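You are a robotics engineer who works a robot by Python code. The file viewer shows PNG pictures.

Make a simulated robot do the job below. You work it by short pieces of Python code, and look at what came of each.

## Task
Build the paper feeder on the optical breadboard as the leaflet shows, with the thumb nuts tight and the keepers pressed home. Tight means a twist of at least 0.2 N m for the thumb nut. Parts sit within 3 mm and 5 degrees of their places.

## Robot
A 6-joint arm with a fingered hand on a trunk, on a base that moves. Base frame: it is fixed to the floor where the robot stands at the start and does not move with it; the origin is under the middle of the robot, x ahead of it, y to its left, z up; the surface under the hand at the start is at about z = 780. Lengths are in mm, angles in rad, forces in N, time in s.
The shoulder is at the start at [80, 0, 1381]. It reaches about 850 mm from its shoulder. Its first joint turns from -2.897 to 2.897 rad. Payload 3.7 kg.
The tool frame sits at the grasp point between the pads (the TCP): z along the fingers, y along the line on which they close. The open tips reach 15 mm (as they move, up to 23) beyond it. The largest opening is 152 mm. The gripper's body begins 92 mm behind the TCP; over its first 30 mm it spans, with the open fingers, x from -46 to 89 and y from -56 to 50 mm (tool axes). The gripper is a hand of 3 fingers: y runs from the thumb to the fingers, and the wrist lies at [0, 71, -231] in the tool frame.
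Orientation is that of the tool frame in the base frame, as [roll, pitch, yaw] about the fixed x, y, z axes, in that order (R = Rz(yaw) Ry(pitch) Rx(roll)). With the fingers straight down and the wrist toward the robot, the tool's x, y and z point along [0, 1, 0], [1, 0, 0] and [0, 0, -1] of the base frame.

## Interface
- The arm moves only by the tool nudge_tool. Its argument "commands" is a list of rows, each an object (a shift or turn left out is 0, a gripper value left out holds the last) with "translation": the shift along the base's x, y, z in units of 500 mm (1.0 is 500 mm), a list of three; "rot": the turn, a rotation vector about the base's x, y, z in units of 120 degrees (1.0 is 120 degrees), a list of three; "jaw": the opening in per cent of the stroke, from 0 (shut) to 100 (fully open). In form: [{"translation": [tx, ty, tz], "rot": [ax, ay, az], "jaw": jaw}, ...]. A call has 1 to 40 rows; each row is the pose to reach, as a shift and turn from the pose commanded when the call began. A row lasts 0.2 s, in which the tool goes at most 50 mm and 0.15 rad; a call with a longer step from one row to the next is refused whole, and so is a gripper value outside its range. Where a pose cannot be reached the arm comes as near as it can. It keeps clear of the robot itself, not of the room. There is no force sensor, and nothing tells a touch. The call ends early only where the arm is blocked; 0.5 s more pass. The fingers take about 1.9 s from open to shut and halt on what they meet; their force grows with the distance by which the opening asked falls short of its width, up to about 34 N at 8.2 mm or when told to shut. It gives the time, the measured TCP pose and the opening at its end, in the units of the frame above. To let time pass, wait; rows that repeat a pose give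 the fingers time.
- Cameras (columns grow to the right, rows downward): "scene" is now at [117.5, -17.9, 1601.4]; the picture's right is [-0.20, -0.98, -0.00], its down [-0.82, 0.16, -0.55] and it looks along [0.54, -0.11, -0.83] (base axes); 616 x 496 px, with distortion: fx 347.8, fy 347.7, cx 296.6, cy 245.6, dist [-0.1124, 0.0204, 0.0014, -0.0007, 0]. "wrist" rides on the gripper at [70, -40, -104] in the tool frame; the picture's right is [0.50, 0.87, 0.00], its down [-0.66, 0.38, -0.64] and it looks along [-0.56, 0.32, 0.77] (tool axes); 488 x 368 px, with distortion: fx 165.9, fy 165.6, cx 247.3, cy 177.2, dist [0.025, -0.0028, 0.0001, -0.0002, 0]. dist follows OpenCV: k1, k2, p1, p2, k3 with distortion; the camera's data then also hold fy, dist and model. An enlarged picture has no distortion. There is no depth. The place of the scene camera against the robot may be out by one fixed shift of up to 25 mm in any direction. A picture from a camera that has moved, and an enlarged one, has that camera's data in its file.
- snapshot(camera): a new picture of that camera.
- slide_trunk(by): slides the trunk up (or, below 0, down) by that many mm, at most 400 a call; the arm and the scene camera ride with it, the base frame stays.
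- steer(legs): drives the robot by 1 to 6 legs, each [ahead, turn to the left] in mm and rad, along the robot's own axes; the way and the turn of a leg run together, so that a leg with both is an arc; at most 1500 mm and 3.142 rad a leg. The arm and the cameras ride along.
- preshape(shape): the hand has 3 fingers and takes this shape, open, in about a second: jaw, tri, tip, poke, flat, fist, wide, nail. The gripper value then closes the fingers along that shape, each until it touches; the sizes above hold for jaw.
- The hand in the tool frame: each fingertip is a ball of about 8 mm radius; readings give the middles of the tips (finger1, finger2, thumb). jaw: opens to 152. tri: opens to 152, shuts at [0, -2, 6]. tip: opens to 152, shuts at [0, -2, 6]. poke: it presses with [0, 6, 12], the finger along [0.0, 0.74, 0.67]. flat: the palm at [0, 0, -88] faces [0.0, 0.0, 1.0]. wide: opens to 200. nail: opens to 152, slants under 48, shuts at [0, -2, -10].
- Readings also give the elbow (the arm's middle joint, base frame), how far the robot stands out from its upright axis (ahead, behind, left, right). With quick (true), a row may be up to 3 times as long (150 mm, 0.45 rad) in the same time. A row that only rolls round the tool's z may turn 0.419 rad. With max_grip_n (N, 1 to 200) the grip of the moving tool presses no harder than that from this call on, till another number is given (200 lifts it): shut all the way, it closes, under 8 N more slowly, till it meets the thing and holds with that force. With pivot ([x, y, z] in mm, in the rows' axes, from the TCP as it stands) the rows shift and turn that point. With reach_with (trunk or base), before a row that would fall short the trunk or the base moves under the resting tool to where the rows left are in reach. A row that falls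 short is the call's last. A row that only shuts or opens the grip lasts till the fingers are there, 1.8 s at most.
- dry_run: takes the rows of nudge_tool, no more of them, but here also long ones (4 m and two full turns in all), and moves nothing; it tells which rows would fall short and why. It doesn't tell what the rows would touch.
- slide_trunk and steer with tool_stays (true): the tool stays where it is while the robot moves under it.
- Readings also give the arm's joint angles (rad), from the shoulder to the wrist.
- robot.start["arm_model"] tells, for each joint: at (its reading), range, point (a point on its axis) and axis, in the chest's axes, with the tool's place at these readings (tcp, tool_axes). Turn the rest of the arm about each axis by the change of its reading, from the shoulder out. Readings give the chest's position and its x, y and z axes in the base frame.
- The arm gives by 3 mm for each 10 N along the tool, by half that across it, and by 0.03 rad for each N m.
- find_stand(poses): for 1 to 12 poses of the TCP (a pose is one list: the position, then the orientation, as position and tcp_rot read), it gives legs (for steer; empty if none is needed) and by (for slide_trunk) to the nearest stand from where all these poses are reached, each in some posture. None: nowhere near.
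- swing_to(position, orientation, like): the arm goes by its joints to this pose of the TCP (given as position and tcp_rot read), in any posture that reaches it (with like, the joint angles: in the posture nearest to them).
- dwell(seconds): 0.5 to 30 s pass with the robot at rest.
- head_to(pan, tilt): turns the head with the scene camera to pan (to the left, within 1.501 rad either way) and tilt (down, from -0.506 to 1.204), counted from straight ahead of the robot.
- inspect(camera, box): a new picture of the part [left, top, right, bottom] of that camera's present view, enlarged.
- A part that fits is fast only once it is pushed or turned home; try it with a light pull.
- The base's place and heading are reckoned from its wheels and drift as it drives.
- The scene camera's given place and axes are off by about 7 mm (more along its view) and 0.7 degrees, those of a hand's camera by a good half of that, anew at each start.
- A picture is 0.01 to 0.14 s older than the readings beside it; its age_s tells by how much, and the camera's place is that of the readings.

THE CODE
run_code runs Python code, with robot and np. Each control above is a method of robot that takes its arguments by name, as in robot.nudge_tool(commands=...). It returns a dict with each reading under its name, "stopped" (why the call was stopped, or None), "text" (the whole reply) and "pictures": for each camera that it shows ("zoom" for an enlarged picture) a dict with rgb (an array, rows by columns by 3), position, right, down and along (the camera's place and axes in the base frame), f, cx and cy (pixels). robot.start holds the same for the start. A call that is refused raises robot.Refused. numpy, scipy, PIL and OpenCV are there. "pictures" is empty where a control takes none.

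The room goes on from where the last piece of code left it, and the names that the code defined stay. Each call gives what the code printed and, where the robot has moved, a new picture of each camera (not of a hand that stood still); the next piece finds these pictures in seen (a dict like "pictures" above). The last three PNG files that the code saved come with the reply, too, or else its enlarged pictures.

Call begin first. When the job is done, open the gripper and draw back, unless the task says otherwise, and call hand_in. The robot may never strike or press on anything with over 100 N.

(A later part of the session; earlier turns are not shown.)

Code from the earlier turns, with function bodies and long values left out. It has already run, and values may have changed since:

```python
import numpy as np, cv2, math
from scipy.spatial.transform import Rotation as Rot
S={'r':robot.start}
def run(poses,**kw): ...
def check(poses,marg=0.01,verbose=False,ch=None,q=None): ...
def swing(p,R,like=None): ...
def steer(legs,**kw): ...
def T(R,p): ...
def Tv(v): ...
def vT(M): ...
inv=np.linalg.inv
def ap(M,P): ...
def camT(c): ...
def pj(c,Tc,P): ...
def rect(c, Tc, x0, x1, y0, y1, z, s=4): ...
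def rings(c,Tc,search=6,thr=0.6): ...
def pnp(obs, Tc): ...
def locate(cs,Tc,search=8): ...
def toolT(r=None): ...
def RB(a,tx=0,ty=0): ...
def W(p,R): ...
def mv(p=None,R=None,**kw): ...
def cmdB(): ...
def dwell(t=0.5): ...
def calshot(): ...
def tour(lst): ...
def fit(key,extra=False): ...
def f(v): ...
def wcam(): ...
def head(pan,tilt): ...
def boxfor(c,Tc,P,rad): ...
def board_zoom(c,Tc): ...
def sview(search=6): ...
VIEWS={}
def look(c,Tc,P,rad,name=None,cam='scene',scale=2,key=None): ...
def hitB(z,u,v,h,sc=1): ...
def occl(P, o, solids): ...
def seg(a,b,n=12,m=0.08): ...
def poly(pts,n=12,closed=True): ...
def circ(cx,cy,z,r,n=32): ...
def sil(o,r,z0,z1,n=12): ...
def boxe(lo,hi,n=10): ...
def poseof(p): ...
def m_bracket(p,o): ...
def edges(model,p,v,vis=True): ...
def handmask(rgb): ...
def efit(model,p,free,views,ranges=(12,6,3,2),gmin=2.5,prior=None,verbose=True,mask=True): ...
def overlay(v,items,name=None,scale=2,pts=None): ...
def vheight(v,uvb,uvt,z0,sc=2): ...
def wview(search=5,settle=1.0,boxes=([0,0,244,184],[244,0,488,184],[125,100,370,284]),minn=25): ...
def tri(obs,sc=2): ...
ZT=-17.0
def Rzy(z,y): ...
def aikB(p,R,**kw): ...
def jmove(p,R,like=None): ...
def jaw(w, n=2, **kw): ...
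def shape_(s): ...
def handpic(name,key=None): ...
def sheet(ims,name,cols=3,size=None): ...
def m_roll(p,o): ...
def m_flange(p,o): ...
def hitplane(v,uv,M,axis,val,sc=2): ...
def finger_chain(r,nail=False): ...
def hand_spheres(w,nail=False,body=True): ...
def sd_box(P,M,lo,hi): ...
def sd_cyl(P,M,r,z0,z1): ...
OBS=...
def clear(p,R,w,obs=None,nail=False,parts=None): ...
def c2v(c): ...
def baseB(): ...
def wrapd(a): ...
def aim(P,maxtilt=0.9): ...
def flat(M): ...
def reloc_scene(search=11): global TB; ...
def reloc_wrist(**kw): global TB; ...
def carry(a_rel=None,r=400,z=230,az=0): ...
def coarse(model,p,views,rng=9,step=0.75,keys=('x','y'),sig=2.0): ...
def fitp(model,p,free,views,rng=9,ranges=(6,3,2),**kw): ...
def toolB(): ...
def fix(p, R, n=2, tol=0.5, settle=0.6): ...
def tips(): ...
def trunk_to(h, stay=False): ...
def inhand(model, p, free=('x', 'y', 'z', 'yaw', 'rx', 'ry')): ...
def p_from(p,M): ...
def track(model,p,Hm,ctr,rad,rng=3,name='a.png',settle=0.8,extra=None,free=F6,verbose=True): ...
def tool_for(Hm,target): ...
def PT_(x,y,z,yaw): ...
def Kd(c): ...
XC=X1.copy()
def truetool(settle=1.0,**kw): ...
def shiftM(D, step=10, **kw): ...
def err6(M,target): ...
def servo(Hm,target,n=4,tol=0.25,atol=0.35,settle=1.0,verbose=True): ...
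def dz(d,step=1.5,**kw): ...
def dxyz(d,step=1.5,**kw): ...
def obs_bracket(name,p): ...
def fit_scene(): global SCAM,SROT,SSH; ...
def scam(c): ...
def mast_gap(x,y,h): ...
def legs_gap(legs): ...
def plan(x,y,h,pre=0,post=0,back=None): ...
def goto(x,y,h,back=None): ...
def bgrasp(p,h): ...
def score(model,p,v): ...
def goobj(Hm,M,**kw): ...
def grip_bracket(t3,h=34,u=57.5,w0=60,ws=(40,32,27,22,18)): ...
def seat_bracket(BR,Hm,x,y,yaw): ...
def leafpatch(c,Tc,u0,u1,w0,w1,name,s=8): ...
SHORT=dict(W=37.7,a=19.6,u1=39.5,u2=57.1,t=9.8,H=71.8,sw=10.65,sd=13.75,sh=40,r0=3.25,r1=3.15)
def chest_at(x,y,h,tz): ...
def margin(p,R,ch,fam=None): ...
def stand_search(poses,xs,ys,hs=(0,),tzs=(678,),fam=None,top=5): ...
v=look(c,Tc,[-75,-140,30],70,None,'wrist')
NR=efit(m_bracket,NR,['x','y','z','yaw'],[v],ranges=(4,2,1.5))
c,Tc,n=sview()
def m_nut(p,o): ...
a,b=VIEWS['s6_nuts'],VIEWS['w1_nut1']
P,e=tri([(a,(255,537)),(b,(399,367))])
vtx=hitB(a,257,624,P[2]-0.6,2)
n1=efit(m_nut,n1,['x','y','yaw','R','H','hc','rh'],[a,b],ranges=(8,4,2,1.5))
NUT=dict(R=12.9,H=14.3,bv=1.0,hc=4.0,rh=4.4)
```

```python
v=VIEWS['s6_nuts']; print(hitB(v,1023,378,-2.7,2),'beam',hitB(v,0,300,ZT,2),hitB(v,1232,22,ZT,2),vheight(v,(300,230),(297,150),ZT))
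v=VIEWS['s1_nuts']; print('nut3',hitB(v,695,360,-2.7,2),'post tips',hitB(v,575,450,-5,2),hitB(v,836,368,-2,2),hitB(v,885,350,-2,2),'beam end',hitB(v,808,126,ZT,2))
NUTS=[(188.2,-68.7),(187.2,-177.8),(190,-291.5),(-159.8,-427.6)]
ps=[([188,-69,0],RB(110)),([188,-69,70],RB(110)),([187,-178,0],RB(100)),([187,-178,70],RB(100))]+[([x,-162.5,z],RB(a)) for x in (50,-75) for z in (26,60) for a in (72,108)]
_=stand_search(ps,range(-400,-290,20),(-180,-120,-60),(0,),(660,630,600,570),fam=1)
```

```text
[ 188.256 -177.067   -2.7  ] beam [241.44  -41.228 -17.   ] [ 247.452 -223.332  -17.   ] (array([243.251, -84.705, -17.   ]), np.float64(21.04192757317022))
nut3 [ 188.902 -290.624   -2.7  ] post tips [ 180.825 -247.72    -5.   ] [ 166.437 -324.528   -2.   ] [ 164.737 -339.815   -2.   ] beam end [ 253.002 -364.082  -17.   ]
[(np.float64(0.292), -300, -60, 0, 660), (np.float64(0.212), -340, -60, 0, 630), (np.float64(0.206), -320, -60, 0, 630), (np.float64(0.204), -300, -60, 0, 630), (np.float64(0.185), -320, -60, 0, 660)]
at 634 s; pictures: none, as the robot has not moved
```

```python
OBS['beam']=('b',PT_(242,-60,ZT,91.9),(-305,-28,0),(70,0,24))
mv([-110,0,140],RB(110)); mv(*carry(130,400,240,az=-30))
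goto(-320,-70,0); print(baseB())
mv(*carry(130,400,240,az=-70)); reloc_scene()
mv([40,-200,200],RB(100)); trunk_to(635)
n2=dict(NUT,x=188.2,y=-177.1,z=ZT,yaw=0,rx=0,ry=0)
R=RB(105); print(clear([188,-177,0],R,44),aikB([188,-177,0],R))
mv([188,-177,130],R); mv([188,-177,45],R,jaw=100*44/152,step=20)
c,Tc,n=reloc_wrist()
def fit_nut(p,views,free=('x','y','z','yaw'),rng=4,verbose=True):
    q=coarse(m_nut,p,views,rng,0.5)
    yaws=np.arange(0,30,3); sc=[sum(score(m_nut,dict(q,yaw=q['yaw']+d),v) for v in views) for d in yaws]
    d=yaws[int(np.argmax(sc))]; q['yaw']+=d if d<=15 else d-30
    return efit(m_nut,q,list(free),views,ranges=(5,3,2),verbose=verbose)
v=look(c,Tc,[188,-177,-8],24,None,'wrist'); q=fit_nut(n2,[v],free=('x','y','yaw'))
q=efit(m_nut,q,['x','y','yaw','R','bv','hc','rh'],[v],ranges=(4,2)); _=overlay(v,[(m_nut,q)],'a.png')
```

```text
legs [[0.0, -0.41], [137.45, 0.0], [0.0, 0.38]] gap 161
[-320.491  -71.776   -0.207]
reloc scene 128 0.009 [-1.823 -1.234 -0.813 -0.001  0.001 -0.003]
base [-318.53   -71.656   -0.032]
{'leaf': (183.2, 4), 'roll': (240.8, 4), 'table': (2.5, 0), 'board': (7.4, 0), 'wall': (109.0, 1), 'FR_up': (56.0, 0), 'FR_ft': (54.2, 0), 'FL_up': (229.1, 3), 'FL_ft': (281.4, 0), 'NL_up': (302.0, 3), 'NL_ft': (331.4, 0), 'NR_up': (179.7, 0), 'NR_ft': (178.9, 0), 'beam': (18.9, 1)} [array([ 0.09 ,  0.412,  0.   ,  0.871, -0.732, -1.126, -1.65 ])]
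reloc wrist 27 [-0.412 -0.304 -0.935] 0.0009
fit n [77] med 0.47 x=188.44(0.03) y=-177.30(0.03) yaw=6.00(0.77)
fit n [88] med 0.47 x=188.36(0.03) y=-177.23(0.03) yaw=6.24(0.58) R=12.82(0.04) bv=1.12(0.04) hc=4.18(0.18) rh=4.41(0.04)
at 654 s; pictures: scene, wrist, loc.png, a.png
```

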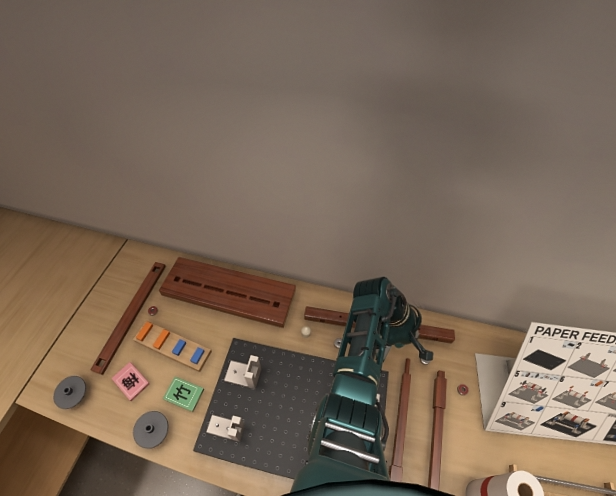

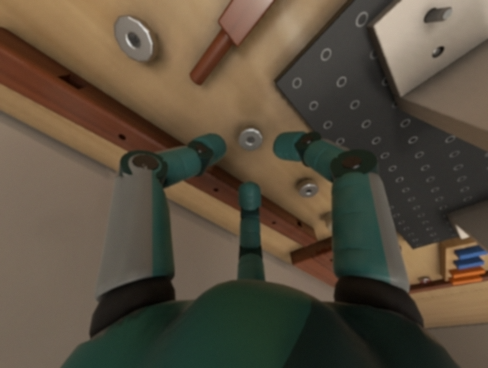

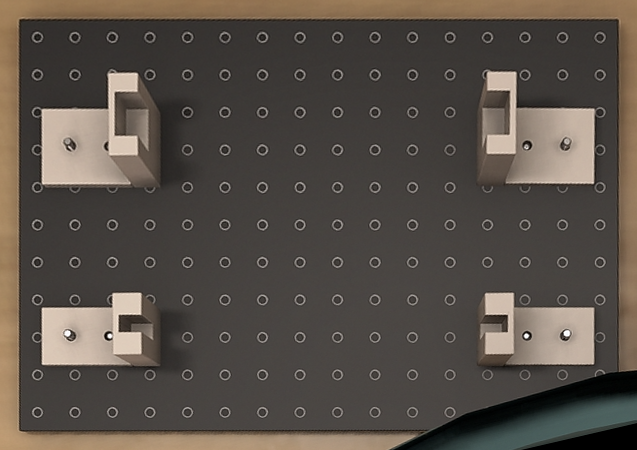

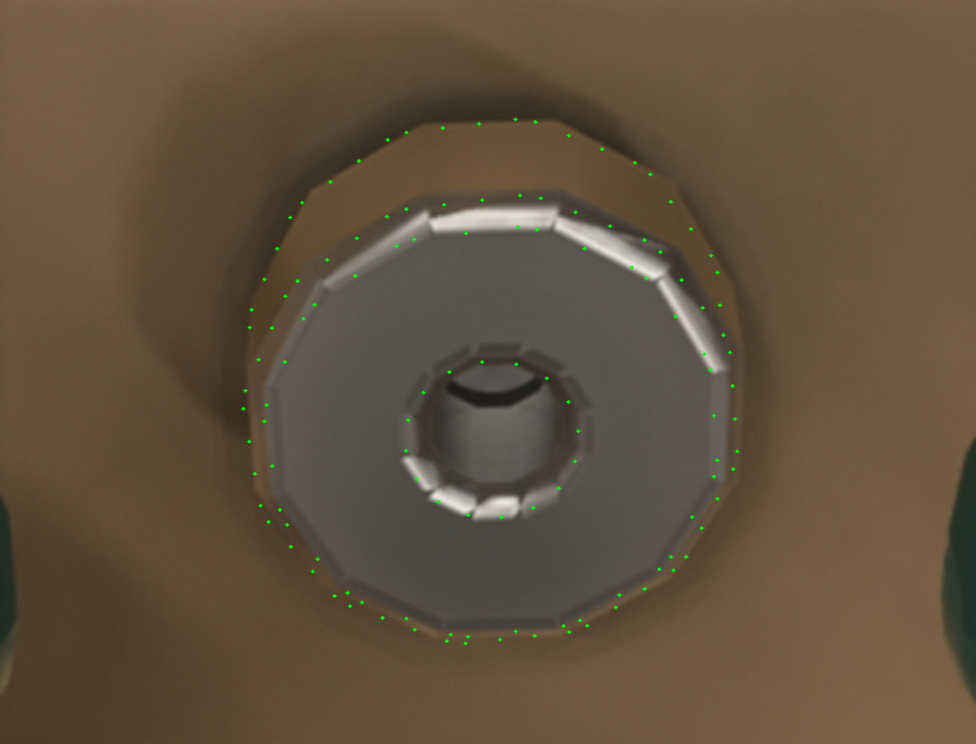

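```python
def m_nut(p,o):
    a=np.arange(12)*np.pi/6; R=p['R']; H=p['H']; b=p['bv']
    top=[((R-b)*np.cos(t),(R-b)*np.sin(t),H) for t in a]; sh=[(R*np.cos(t),R*np.sin(t),H-b) for t in a]; bot=[(R*np.cos(t),R*np.sin(t),p['hc']) for t in a]
    hole=[(p['rh']*np.cos(t),p['rh']*np.sin(t),H) for t in a]
    E=poly(sh,4)+poly(bot,4)+poly(top,4)+poly(hole,2)
    return E,[('c',R*0.965,p['hc'],H-b),('c',(R-b)*0.96,p['hc'],H)]
NUT=dict(R=13.0,H=14.3,bv=1.0,hc=4.2,rh=4.8)
def fit_nut(p,views,free=('x','y','z','yaw'),rng=4,verbose=True):
    best=None
    for d in (-10,0,10):
        q=coarse(m_nut,dict(p,yaw=p['yaw']+d),views,rng,0.35,sig=1.2)
        q=efit(m_nut,q,list(free),views,ranges=(4,2.5,2),verbose=False,gmin=1.5); s_=sum(score(m_nut,q,v) for v in views)
        if best is None or s_>best[0]: best=(s_,q)
    q=best[1]
    if verbose: print('nut',round(best[0]),{k:round(q[k],2) for k in free})
    return q
v=look(c,Tc,[188,-177,-8],36,None,'wrist'); q=fit_nut(dict(n2,**NUT),[v],free=('x','y','yaw'))
q=efit(m_nut,q,['x','y','yaw','R','bv','hc','rh'],[v],ranges=(2,1.5),gmin=1.5); _=overlay(v,[(m_nut,q)],'a.png')
```

```text
nut 333 {'x': 187.92, 'y': -177.34, 'yaw': -0.2}
fit n [133] med 0.13 x=187.82(0.03) y=-177.40(0.03) yaw=1.13(0.46) R=12.97(0.03) bv=0.89(0.05) hc=5.40(0.12) rh=5.00(0.05)
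at 654 s; pictures: a.png
```

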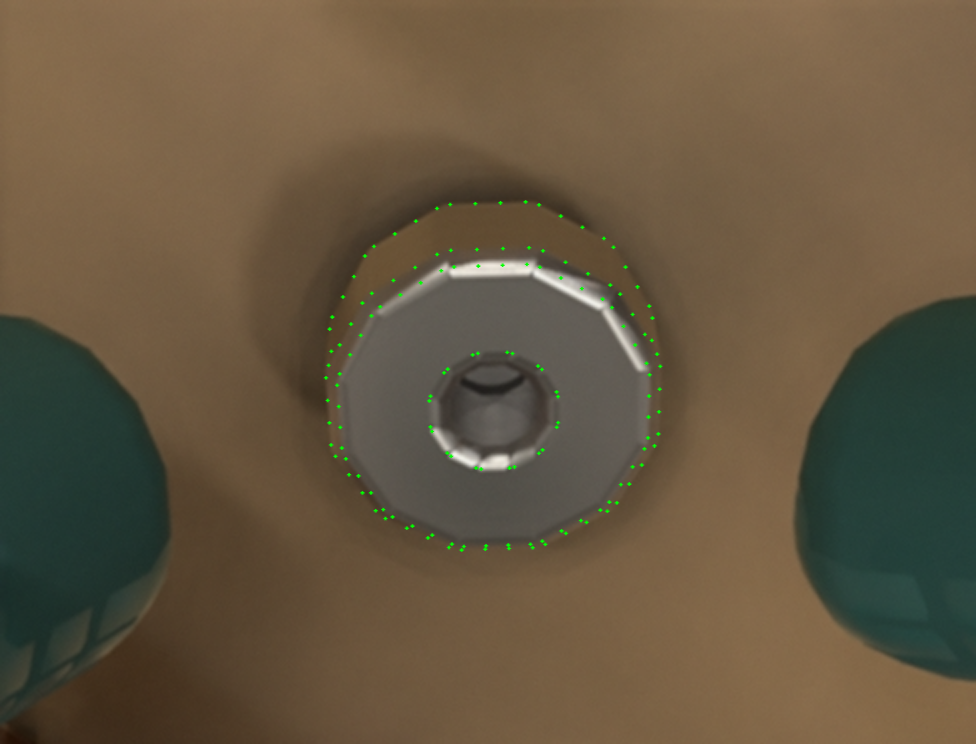

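```python
NUT=dict(R=13.0,H=14.3,bv=1.1,hc=5.0,rh=4.95)
def tracknut(Hm,name='a.png',settle=0.6,free=('x','y','z','yaw'),rng=2.5,rad=34):
    c,Tc,n=wview(settle=settle); tool=Tc@inv(XC); q=p_from(NUT,tool@Hm)
    v=look(c,Tc,ap(poseof(q),[0,0,10]),rad,None,'wrist'); q=fit_nut(q,[v],free,rng)
    if name: overlay(v,[(m_nut,q)],name)
    return q,inv(tool)@poseof(q),tool,n,v
n2=dict(q,**NUT); g=np.array([n2['x'],n2['y'],-0.8])
mv(g+[0,0,12],R,step=10); servo(np.eye(4),T(R,g+[0,0,12]),n=1,tol=0.5,settle=0.6); mv_=dz(-12,step=4)
M=servo(np.eye(4),T(R,g),n=2,tol=0.5,settle=0.6)
for w in (34,28,23,18): jaw(w); dwell(0.5); print(w,tips())
Hm=inv(M)@poseof(n2)
q,Hm,tool,n,v=tracknut(Hm,name='b.png'); print(vT(Hm))
dz(12,step=4); q,Hm,tool,n,v=tracknut(Hm); print(vT(Hm),tips())
```

```text
servo 0 [ 0.02 -0.66  1.09  0.08 -0.16 -0.47]
 servo 0 [ 0.57 -0.28 -0.61 -0.02  0.41  0.1 ]
 servo 0 [-0.11  0.23 -0.21 -0.02  0.41  0.1 ]
 servo 0 [-0.08  0.74 -1.11  0.12 -0.09  0.05]
 servo 0 [ 1.01 -1.23  0.09 -0.36 -0.1  -0.01]
34 w 33.8 r [24.8 25.2 24.9] z [5.9 5.8 6.1]
28 w 27.3 r [21.8 23.  23.2] z [5.5 6.1 5.5]
23 w 26.2 r [17.4 18.8 18.4] z [5.  5.4 5.1]
18 w 27.0 r [17.2 18.4 17.9] z [4.3 4.1 3.5]
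nut 213 {'x': 190.69, 'y': -176.84, 'z': -17.72, 'yaw': 1.28}
[-2.153  1.372 16.901  0.375 -3.118  0.01 ]
nut 195 {'x': 189.23, 'y': -177.84, 'z': -4.61, 'yaw': 0.5}
[-1.204  0.898 16.094  0.396 -3.116  0.01 ] w 27.0 r [17.2 18.4 17.9] z [4.3 4.1 3.5]
at 669 s; pictures: scene, wrist, b.png, a.png
```

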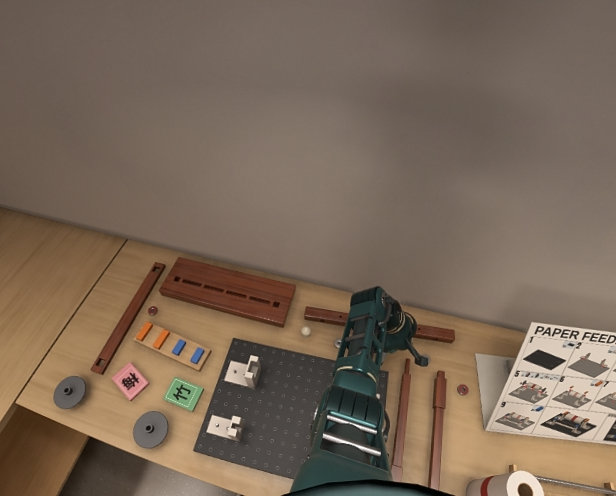

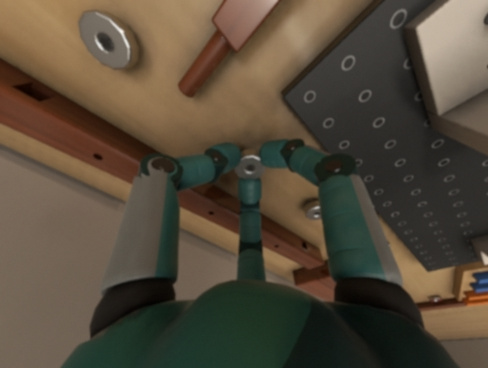

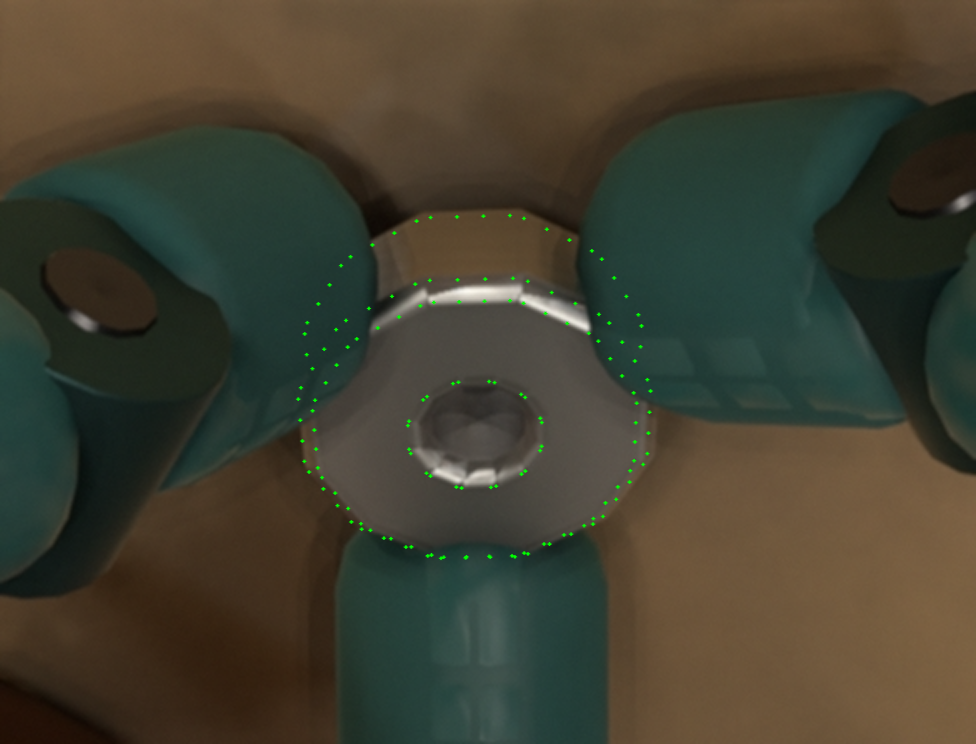

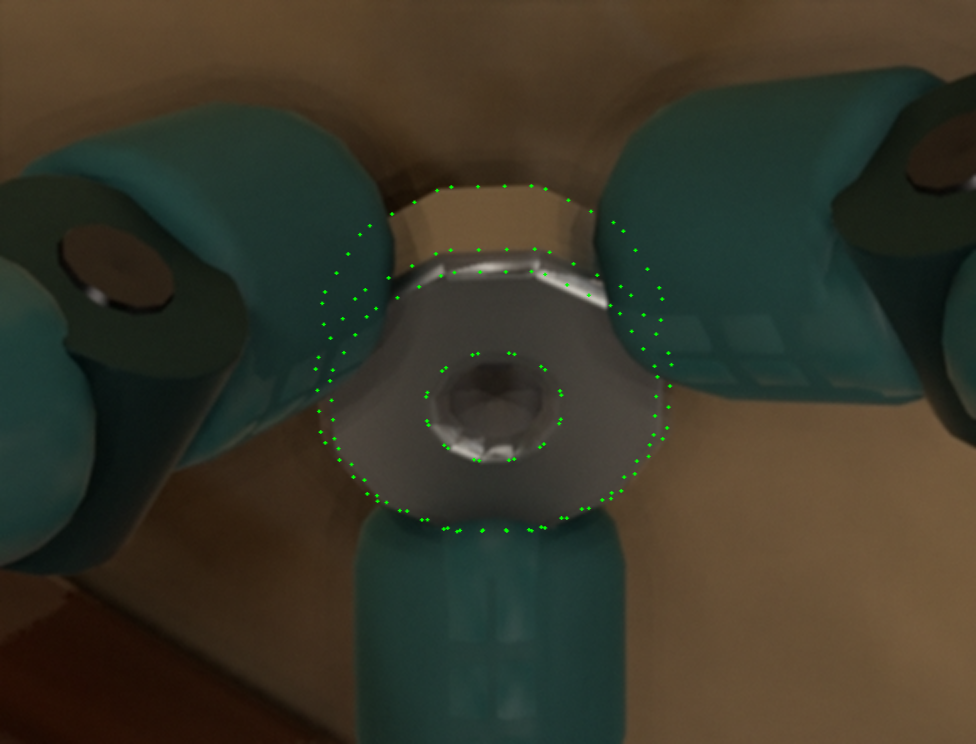

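```python
dz(60,step=20); mv([130,-190,110],RB(102)); mv([50,-162.5,100],RB(101)); mv([50,-162.5,52],RB(101),step=15)
c,Tc,n=reloc_wrist()
q,Hm,tool,n,v=tracknut(Hm); print(vT(Hm),tips())
HN=np.array([-0.7,0.55,15.5])
def servo_pt(pt_tool,target,R,n=4,tol=0.4,ztol=0.7,settle=0.8,gain=0.8,verbose=True):
    for i in range(n+1):
        tool,k=truetool(settle); e=ap(tool,pt_tool)-np.array(target); er=Rot.from_matrix(R@tool[:3,:3].T).as_rotvec()
        if verbose: print(' servo',k,np.round(e,2),np.round(np.degrees(er),2))
        if (np.linalg.norm(e[:2])<tol and abs(e[2])<ztol and np.abs(er).max()<0.012) or i==n: return tool,e
        D=T(Rot.from_rotvec(er*(np.abs(er).max()>0.008)).as_matrix(),[0,0,0]); P=ap(tool,pt_tool)
        D[:3,3]=P-D[:3,:3]@P-e*(gain if np.linalg.norm(e)<2 else 1); shiftM(D,step=6)
tool,e=servo_pt(HN,[50,-162.5,23.5],RB(101))
```

```text
reloc wrist 45 [-0.883  1.968  0.331] 0.0002
nut 233 {'x': 50.24, 'y': -164.73, 'z': 36.72, 'yaw': -3.12}
[-0.257  0.002 14.439  0.382 -3.117  0.01 ] w 26.7 r [17.2 18.4 17.9] z [4.3 4.1 3.5]
 servo 45 [ 0.6  -1.61 12.17] [ 0.24 -0.11  0.15]
 servo 36 [0.01 0.8  0.8 ] [ 0.24 -0.09  0.16]
 servo 35 [ 0.27 -0.18  0.63] [ 0.23 -0.09  0.16]
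at 680 s; pictures: scene, wrist, a.png
```

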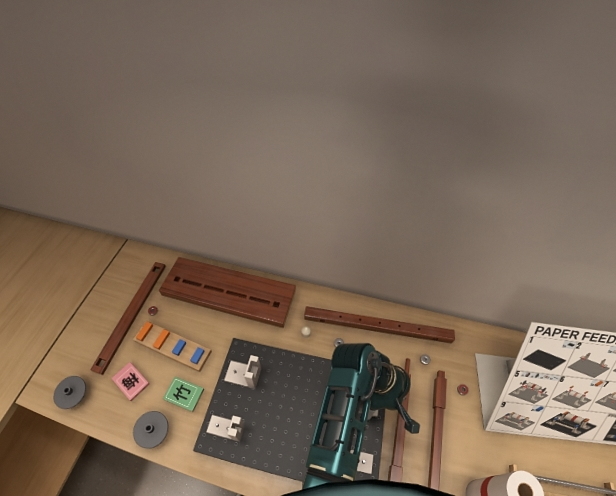

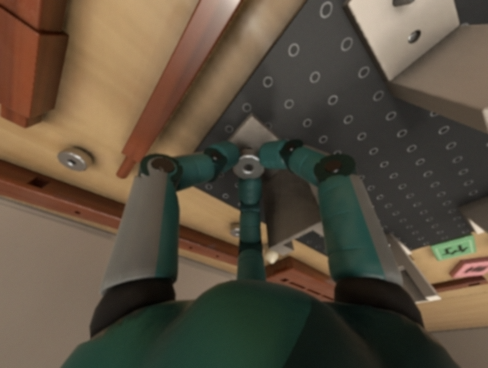

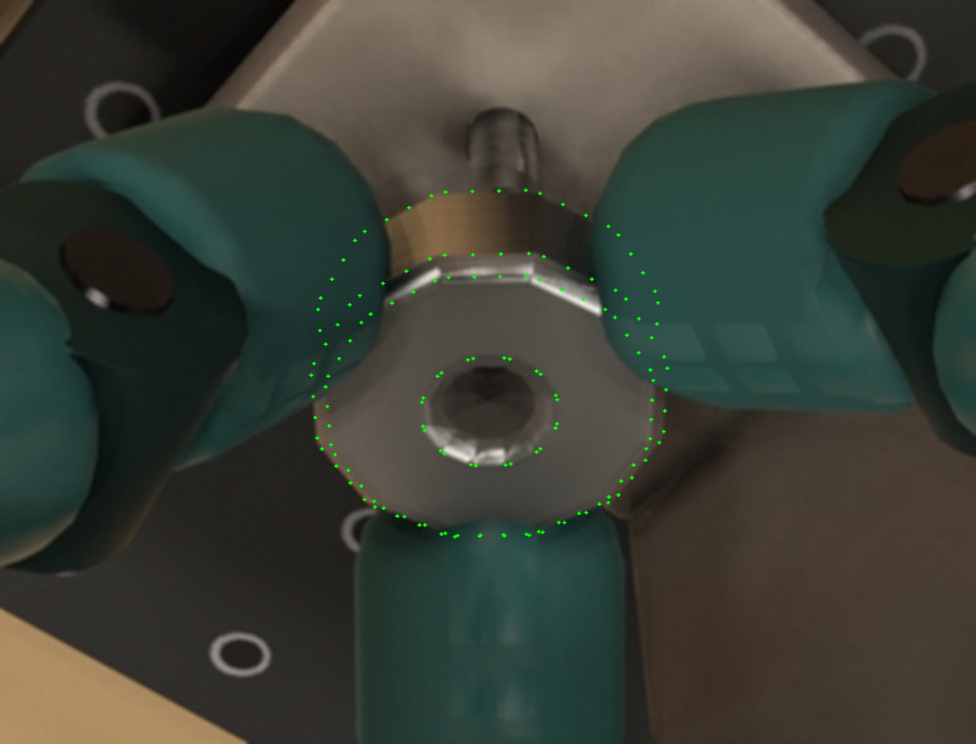

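```python
zc=24.1
for d in (-2,-1.5,-1.5,-1.5,-1.5):
    dz(d,step=1); zc+=d
    tool,k=truetool(0.6); print(round(zc,1),np.round(ap(tool,HN),2),tips())
q,Hm2,tool,n,v=tracknut(Hm,settle=0); print(vT(Hm2))
```

```text
22.1 [  50.09 -162.64   21.56] w 26.7 r [15.7 18.4 17.7] z [4.1 4.1 4.3]
20.6 [  50.   -162.64   19.62] w 26.6 r [15.7 18.4 17.7] z [4.1 4.1 4.3]
19.1 [  49.99 -162.63   19.61] w 26.5 r [15.7 18.4 17.7] z [4.1 4.1 4.3]
17.6 [  50.01 -162.56   17.73] w 26.5 r [17.3 18.4 17.7] z [3.7 4.1 4.3]
16.1 [  49.97 -162.19   15.73] w 26.5 r [17.3 18.4 17.7] z [3.7 4.1 4.3]
nut 251 {'x': 49.92, 'y': -163.12, 'z': 16.8, 'yaw': -6.77}
[-0.471 -0.357 14.434  0.481 -3.104  0.01 ]
at 687 s; pictures: scene, wrist, a.png
```

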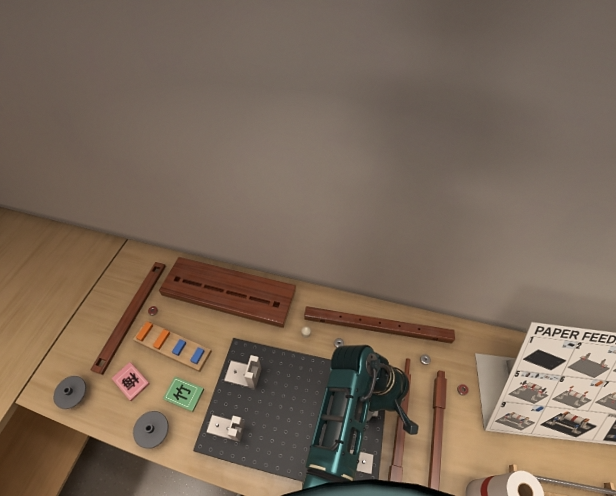

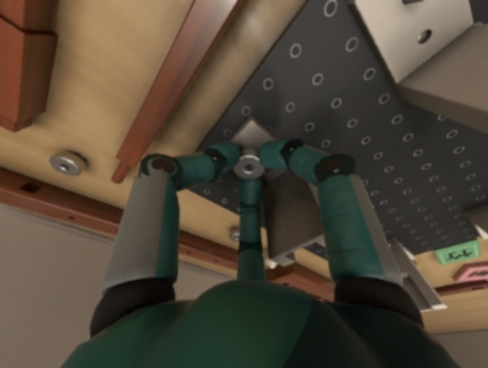

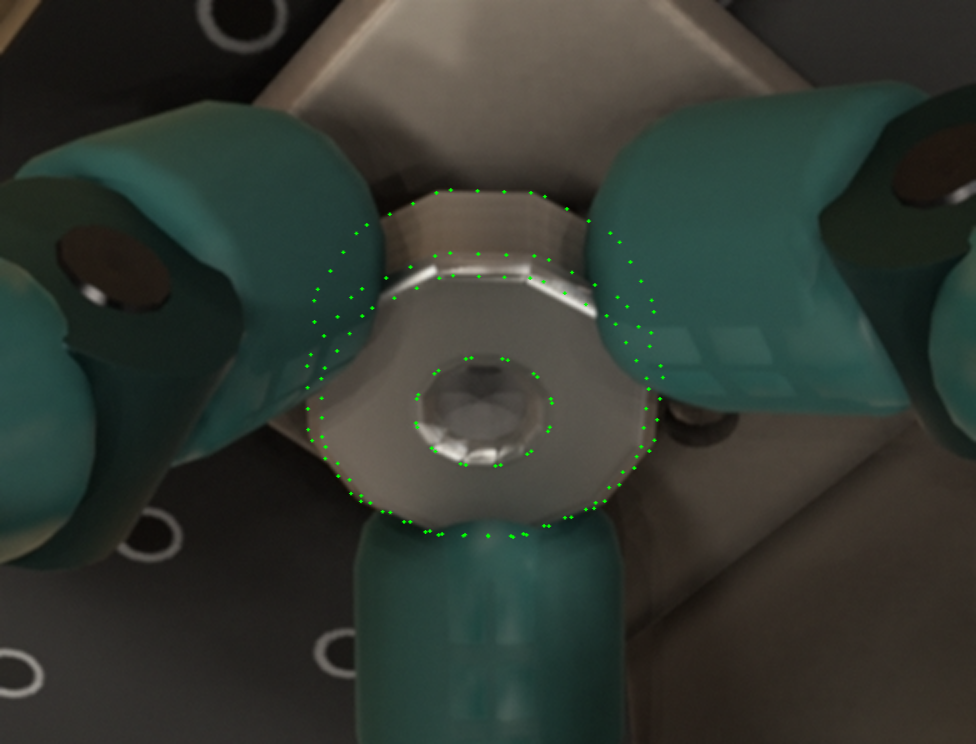

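```python
for d in (-1.5,-1.5,-1.5):
    dz(d,step=1); zc+=d
    q,Hm2,tool,n,v=tracknut(Hm); P=ap(tool,HN); print(round(zc,1),np.round(P,2),tips(),vT(Hm2)[:3])
    if P[2]-zc>1.5: break
```

```text
nut 244 {'x': 49.8, 'y': -162.71, 'z': 14.94, 'yaw': -2.91}
14.6 [  50.25 -162.26   13.87] w 26.8 r [17.4 18.4 16.2] z [4.3 4.1 4.1] [-0.17   0.184 14.433]
nut 246 {'x': 49.85, 'y': -162.69, 'z': 14.9, 'yaw': -3.14}
13.1 [  50.07 -162.12   13.73] w 26.4 r [17.4 18.4 16.2] z [4.3 4.1 4.1] [-0.373  0.024 14.335]
nut 249 {'x': 49.74, 'y': -162.79, 'z': 15.04, 'yaw': -3.35}
11.6 [  50.15 -162.18   13.52] w 26.8 r [17.4 18.4 16.2] z [4.3 4.1 4.1] [-0.185  0.022 13.984]
at 692 s; pictures: scene, wrist, a.png
```

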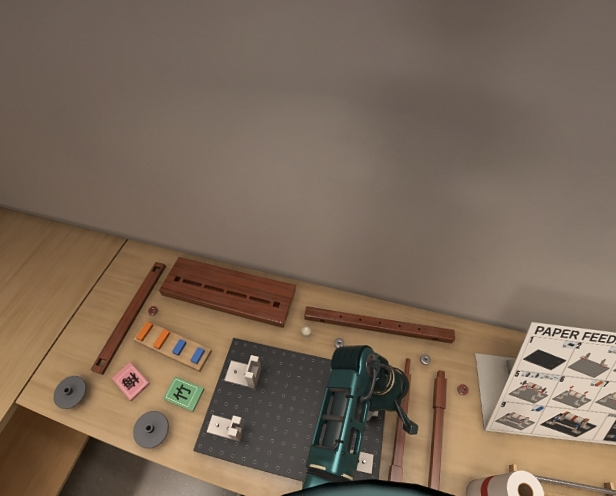

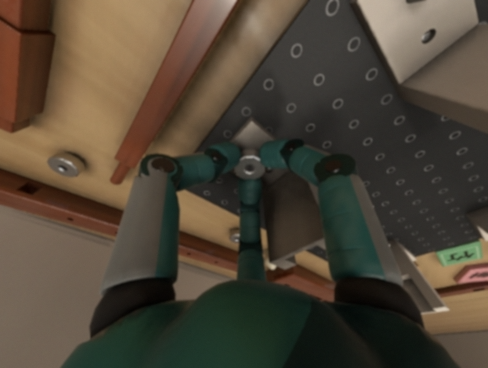

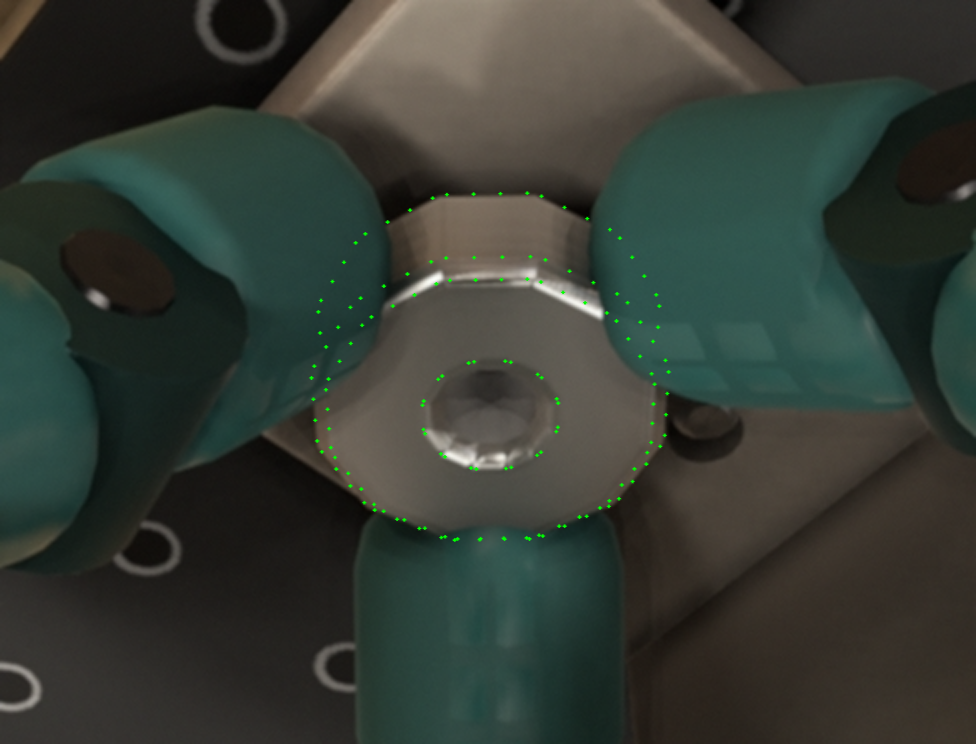

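```python
STUD=np.array([50,-162.5])
def turn(deg,jaw=None,astep=4,**kw):
    p,R=cmdB(); n=int(np.ceil(abs(deg)/astep)); ps=[]
    for k in range(1,n+1):
        ps.append(W(p,Rot.from_euler('z',deg*k/n,degrees=True).as_matrix()@R)+(jaw,))
    return run(ps,**kw)
NS={'yaw':-3.3,'z':15.0}
def seenut(dyaw=0,name='a.png',settle=0.5,free=('z','yaw'),verbose=True):
    c,Tc,n=wview(settle=settle); p=dict(NUT,x=STUD[0],y=STUD[1],z=NS['z'],yaw=NS['yaw']+dyaw,rx=0,ry=0)
    v=look(c,Tc,[p['x'],p['y'],p['z']+10],34,None,'wrist'); best=None
    for d in (-10,0,10):
        q=coarse(m_nut,dict(p,yaw=p['yaw']+d),[v],1.6,0.2,keys=('z','H_'),sig=1.2) if 0 else dict(p,yaw=p['yaw']+d)
        zs_=q['z']+np.arange(-2.4,2.5,0.3); q['z']=zs_[int(np.argmax([score(m_nut,dict(q,z=z_),v) for z_ in zs_]))]
        q=efit(m_nut,q,['x','y','z','yaw'],[v],ranges=(4,2.5,2),verbose=False,gmin=1.5,prior={'x':0.02,'y':0.02}); s_=score(m_nut,q,v)
        if best is None or s_>best[0]: best=(s_,q)
    q=best[1]; NS['z']=q['z']; NS['yaw']=q['yaw']; tool=Tc@inv(XC)
    if name: overlay(v,[(m_nut,q)],name)
    if verbose: print('nut z %.2f yaw %.1f (%d) xy %s tool %s a %.1f n %d %s'%(q['z'],q['yaw'],best[0],np.round([q['x'],q['y']]-STUD,2),np.round(tool[:3,3]-np.r_[STUD,0],2),np.degrees(np.arctan2(tool[1,1],tool[0,1])),n,tips()))
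    return q,tool
turn(-22); seenut(-22)
dz(2.0); jaw(33); seenut(0)
for i in range(3):
    turn(22,astep=7); jaw(19); dz(-1.5); turn(-22); seenut(-22); dz(1.5); jaw(33)
seenut(0);
```

```text
nut z 14.42 yaw -21.2 (212) xy [0. 0.] tool [-0.53 -0.21 28.86] a 78.9 n 38 w 26.9 r [17.4 18.4 16.2] z [4.3 4.1 4.1]
nut z 14.48 yaw -25.3 (301) xy [-0.   -0.01] tool [-0.82 -0.81 28.48] a 78.9 n 37 w 31.3 r [21.6 20.6 18.9] z [4.1 3.7 4.4]
nut z 14.46 yaw -48.4 (219) xy [ 0.   -0.04] tool [-1.27  0.85 27.78] a 79.0 n 39 w 27.6 r [16.5 17.6 17.4] z [3.1 4.6 3.9]
nut z 14.44 yaw -68.2 (226) xy [ 0.01 -0.01] tool [-0.97 -0.55 28.08] a 78.7 n 36 w 29.2 r [17.3 19.  16.5] z [4.2 4.2 3. ]
nut z 14.28 yaw -87.8 (217) xy [0. 0.] tool [-0.78 -0.82 28.  ] a 78.6 n 36 w 30.0 r [17.8 17.9 17.3] z [3.2 5.1 3.4]
nut z 14.24 yaw -83.1 (269) xy [0.01 0.  ] tool [-0.64 -0.34 28.67] a 78.7 n 38 w 33.3 r [19.4 20.2 19. ] z [4.2 4.3 3.3]
at 716 s; pictures: scene, wrist, a.png
```

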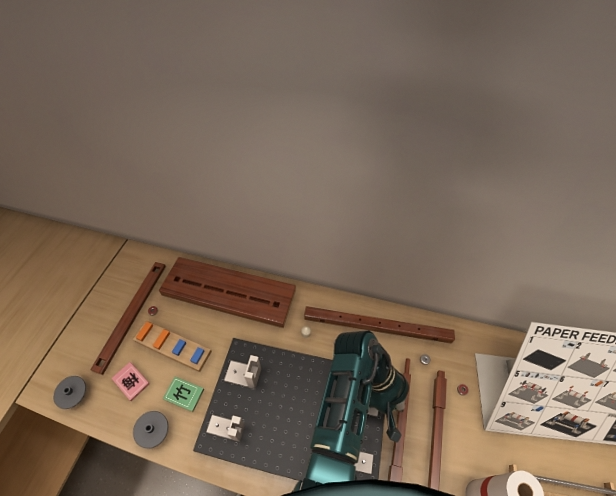

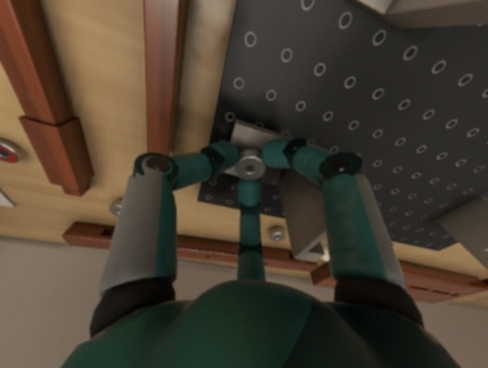

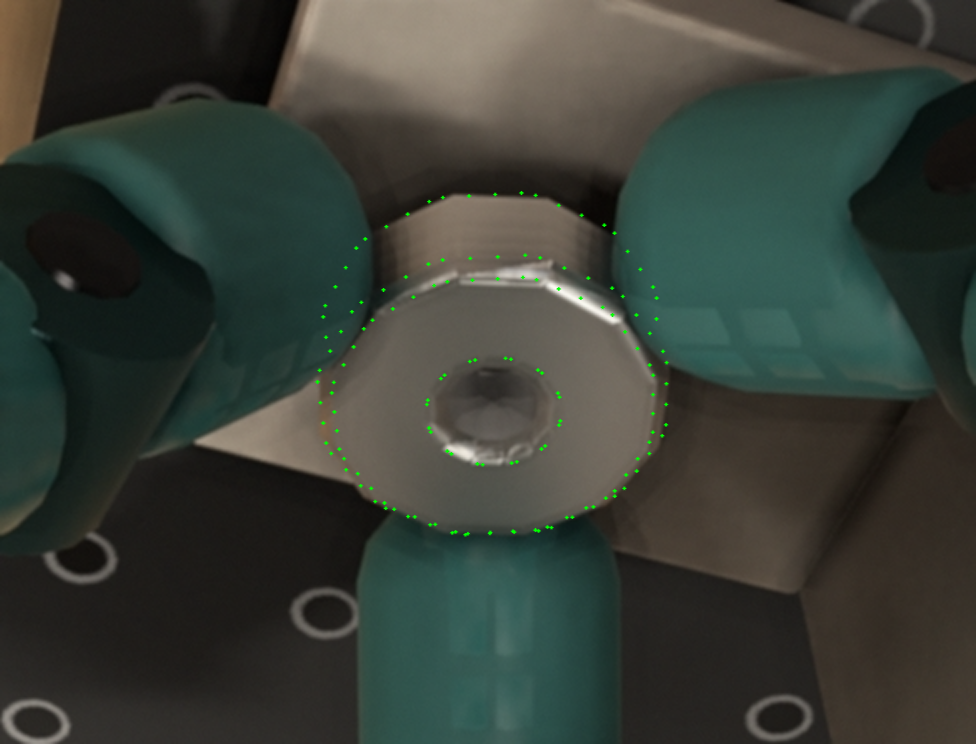

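```python
jaw(46,n=3); print(tips()); turn(11); dz(80,step=15)
r=shape_('poke'); dwell(0.5); print(S['r']['fingertips'])
Rk=RB(90,12,0); TIP=np.array([0,0.5,6.0])
def crank_pose(ang,z,rc=8.5,R=None):
    R=Rk if R is None else R
    return np.r_[STUD+rc*np.array([np.cos(np.radians(ang)),np.sin(np.radians(ang))]),z]-R@TIP,R
ob={k:v for k,v in OBS.items() if k.endswith('_up')}
print([min(v[0] for v in clear(*crank_pose(a_,32),[48,48,0],ob).values()) for a_ in range(0,360,45)])
top=NS['z']+NUT['H']; A0=30
mv(*crank_pose(A0,top+8+40),step=20); mv(*crank_pose(A0,top+8+4),step=8)
tool,e=servo_pt(TIP,crank_pose(A0,top+12)[0]+Rk@TIP,Rk,n=2,tol=0.7,ztol=1)
seenut(0); print(S['r']['fingertips'])
```

```text
w 47.3 r [31.1 30.3 31.2] z [6.1 6.3 6.1]
[[16.5, 10.2, -33.6], [-16.8, 9.6, -33.0], [0.5, 0.1, 5.6]]
[14.3, 9.0, 7.1, 8.3, 13.6, 20.1, 23.7, 20.8]
 servo 71 [-1.31 -0.57  1.46] [ 0.11 -0.22  0.25]
 servo 70 [ 0.1  -0.29 -0.28] [ 0.12 -0.22  0.25]
nut z 14.41 yaw -88.9 (288) xy [ 0.01 -0.03] tool [ 7.43  2.25 45.99] a 89.7 n 70 w 0.0 r [19.4 19.3  0.5] z [-33.6 -33.    5.6]
[[16.5, 10.2, -33.6], [-16.8, 9.6, -33.0], [0.5, 0.1, 5.6]]
at 727 s; pictures: scene, wrist, a.png
```

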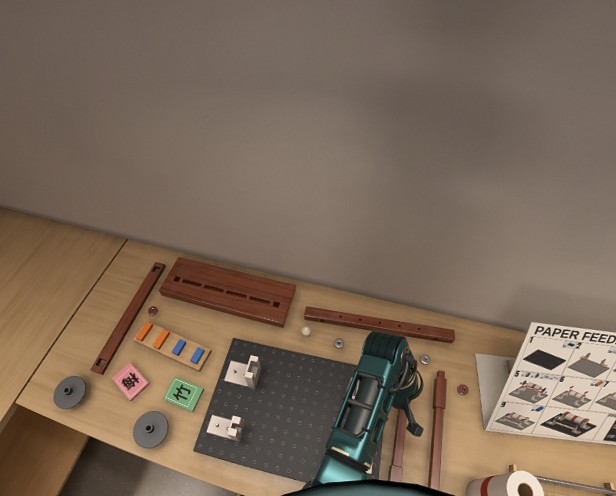

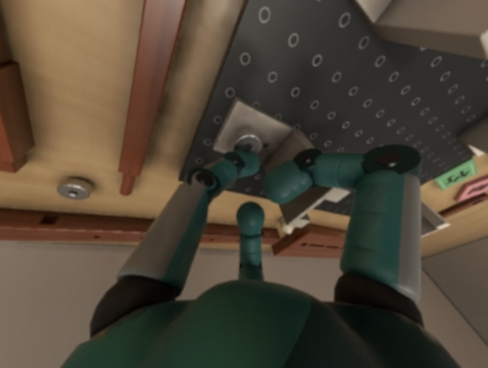

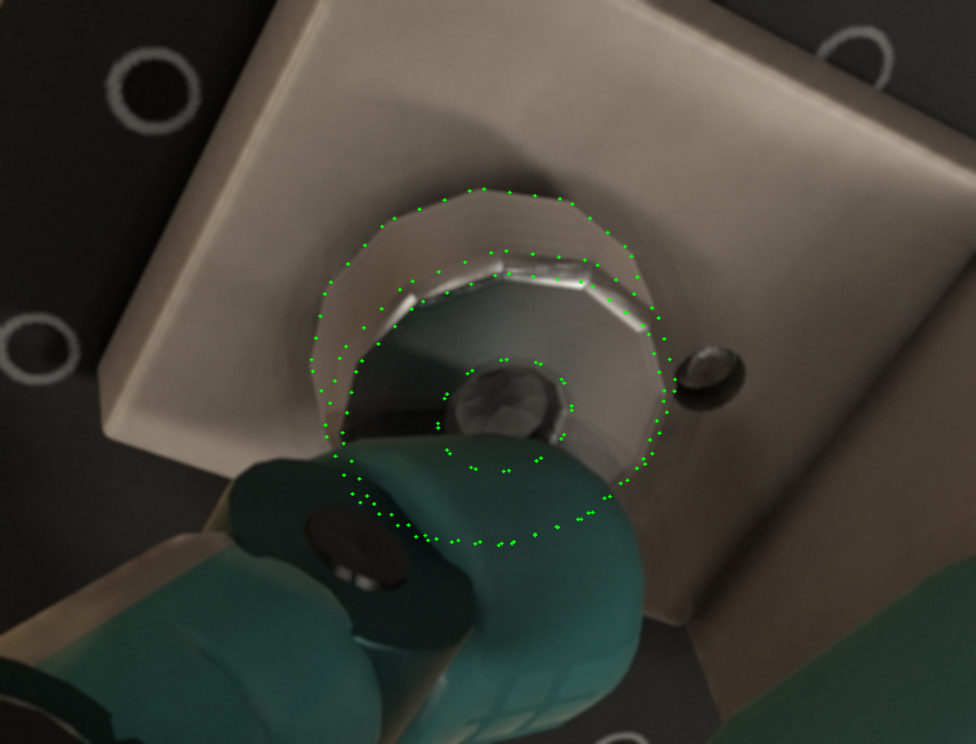

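```python
def crank(turns,z0,dzt,a0,rc=8.5,nper=14,off=np.zeros(3)):
    n=int(round(turns*nper)); ps=[]
    for k in range(1,n+1):
        p,R=crank_pose(a0-360*turns*k/n,z0-dzt*k/n,rc); ps.append(W(p+off,R))
    assert check(ps); return run(ps)
OFF=cmdB()[0]-crank_pose(A0,top+12)[0]; print(OFF)
for d in (-4,-2,-1.5):
    dz(d,step=1); tool,k=truetool(0.5); print(np.round(ap(tool,TIP)-np.r_[STUD,top],2),S['r']['fingertips'][2])
zk=top+12-7.5
crank(1/18,zk,0,A0,nper=36,off=OFF); seenut(-15)
crank(1/18,zk,0,A0-20,nper=36,off=OFF); seenut(-15)
crank(16/18,zk,1,A0-40,off=OFF); seenut(0); print(S['r']['fingertips'][2])
```

```text
[ 1.309  0.57  -1.46 ]
[7.24 4.64 8.05] [0.0, 1.7, 5.4]
[7.26 4.33 7.67] [-0.1, 1.0, 5.4]
[7.28 4.29 7.64] [-0.1, 0.6, 5.4]
nut z 14.48 yaw -119.5 (266) xy [ 0.   -0.06] tool [ 7.54  1.88 41.77] a 89.8 n 67 w 0.0 r [19.4 19.3  1.4] z [-33.6 -33.    5.6]
nut z 14.39 yaw -137.3 (301) xy [ 0.01 -0.07] tool [ 9.55  0.18 43.05] a 89.8 n 70 w 0.0 r [19.4 19.3  0.1] z [-33.6 -33.    7. ]
nut z 14.21 yaw -139.3 (282) xy [-0.   -0.07] tool [ 6.21  1.76 41.51] a 89.7 n 67 w 0.0 r [19.4 19.3  1.3] z [-33.6 -33.    5.1]
[0.0, 1.3, 5.1]
at 737 s; pictures: scene, wrist, a.png
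```

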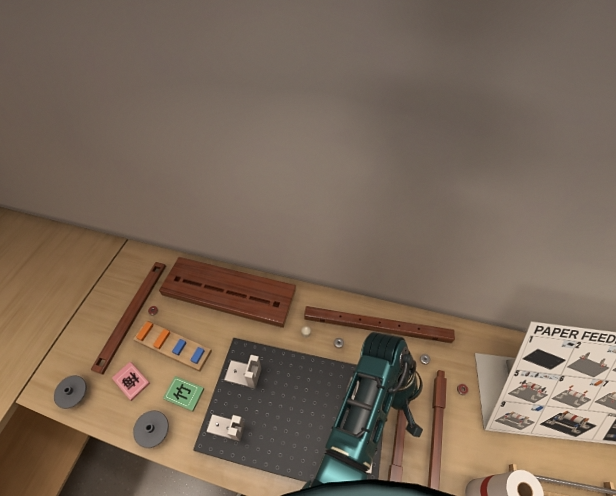

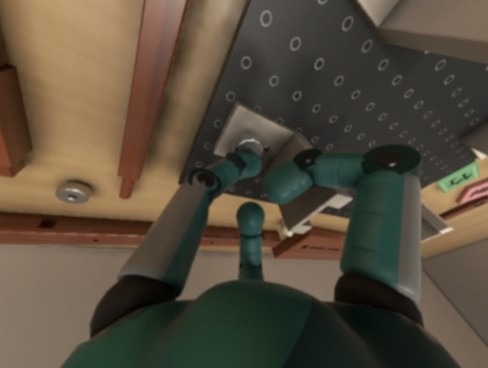

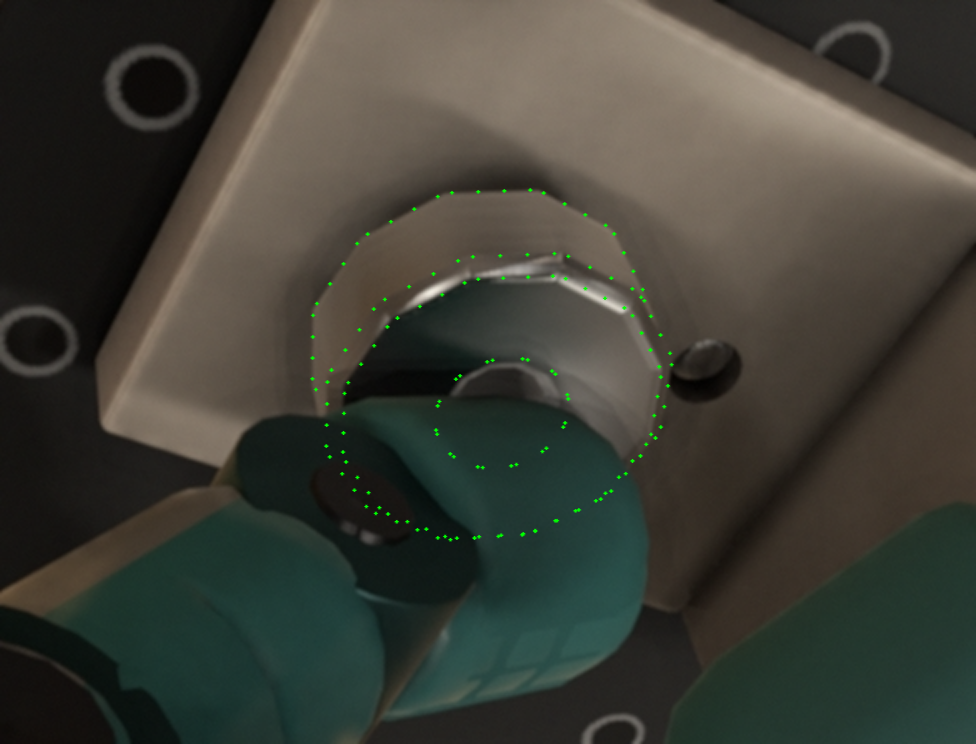

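```python
print(S['r']['text'])
def tipnow(settle=0.5):
    tool,k=truetool(settle); return np.round(ap(tool,TIP)-np.r_[STUD,top],2),np.round(ap(T(cmdB()[1],cmdB()[0]-OFF),TIP)-np.r_[STUD,top],2),S['r']['fingertips'][2]
print(tipnow())
for d in (-2,-1,0,1,1,1,1,2):
    r=dz(d,step=1); print(d,r['stopped'],tipnow(),[l for l in r['text'].split('\n') if l.split(':')[0] not in ('time_s','position','tcp_rot','width','shape','fingertips','joint angles','elbow','trunk travel left (down, up)','robot x, y, heading','stands out','chest position','chest axes','head pan, tilt')])
```

```text
time_s: 737.1
position: [672.7, -281.7, 840.4]
tcp_rot: [2.936, -0.004, 2.996]
width: 0.0
shape: poke
fingertips: [[16.5, 10.2, -33.6], [-16.8, 9.6, -33.0], [0.0, 1.3, 5.1]]
joint angles: [0.218, 0.016, 0.0, 1.628, -0.482, -1.539, -1.798]
elbow: [430.2, -166.3, 1098.5]
trunk travel left (down, up): [-796.0, 44.0]
robot x, y, heading: [314.9, -139.0, -0.144]
stands out: [451.0, 268.0, 304.0, 304.0]
chest position: [311.7, -141.1, 1436.9]
chest axes: [[0.9897, -0.1428, 0.0016], [0.1428, 0.9898, 0.0004], [-0.0016, -0.0002, 1.0]]
head pan, tilt: [0.223, 0.901]
(array([6.19, 3.52, 7.45]), array([7.36, 4.25, 3.5 ]), [0.0, 2.6, 5.9])
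-2 None (array([6.23, 3.13, 6.21]), array([7.36, 4.25, 1.5 ]), [-0.7, 2.1, 4.9]) ["joints allow a turn about the tool's z of: [0.873, -1.047]"]
-1 None (array([6.23, 2.92, 6.86]), array([7.36, 4.25, 0.5 ]), [-0.7, 2.1, 4.9]) ["joints allow a turn about the tool's z of: [0.873, -1.047]"]
0 None (array([6.28, 3.83, 6.84]), array([7.36, 4.25, 0.5 ]), [-0.2, 1.0, 6.0]) ["joints allow a turn about the tool's z of: [0.873, -1.047]"]
1 None (array([6.25, 3.8 , 7.04]), array([7.36, 4.25, 1.5 ]), [-0.2, 1.0, 6.0]) ["joints allow a turn about the tool's z of: [0.873, -1.047]"]
1 None (array([6.29, 4.46, 7.71]), array([7.36, 4.25, 2.5 ]), [-1.3, -0.3, 6.1]) ["joints allow a turn about the tool's z of: [0.873, -1.047]"]
1 None (array([6.35, 4.95, 8.07]), array([7.36, 4.25, 3.5 ]), [-1.3, -0.3, 6.1]) ["joints allow a turn about the tool's z of: [0.873, -1.047]"]
1 None (array([6.37, 5.17, 8.71]), array([7.36, 4.25, 4.5 ]), [-1.3, -0.3, 6.1]) ["joints allow a turn about the tool's z of: [0.873, -1.047]"]
2 None (array([6.37, 5.65, 8.92]), array([7.36, 4.25, 6.5 ]), [-0.7, -0.4, 5.6]) ["joints allow a turn about the tool's z of: [0.873, -1.047]"]
at 746 s; pictures: scene, wrist, 1615_zoom.png, 1616_zoom.png, 1617_zoom.png
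```

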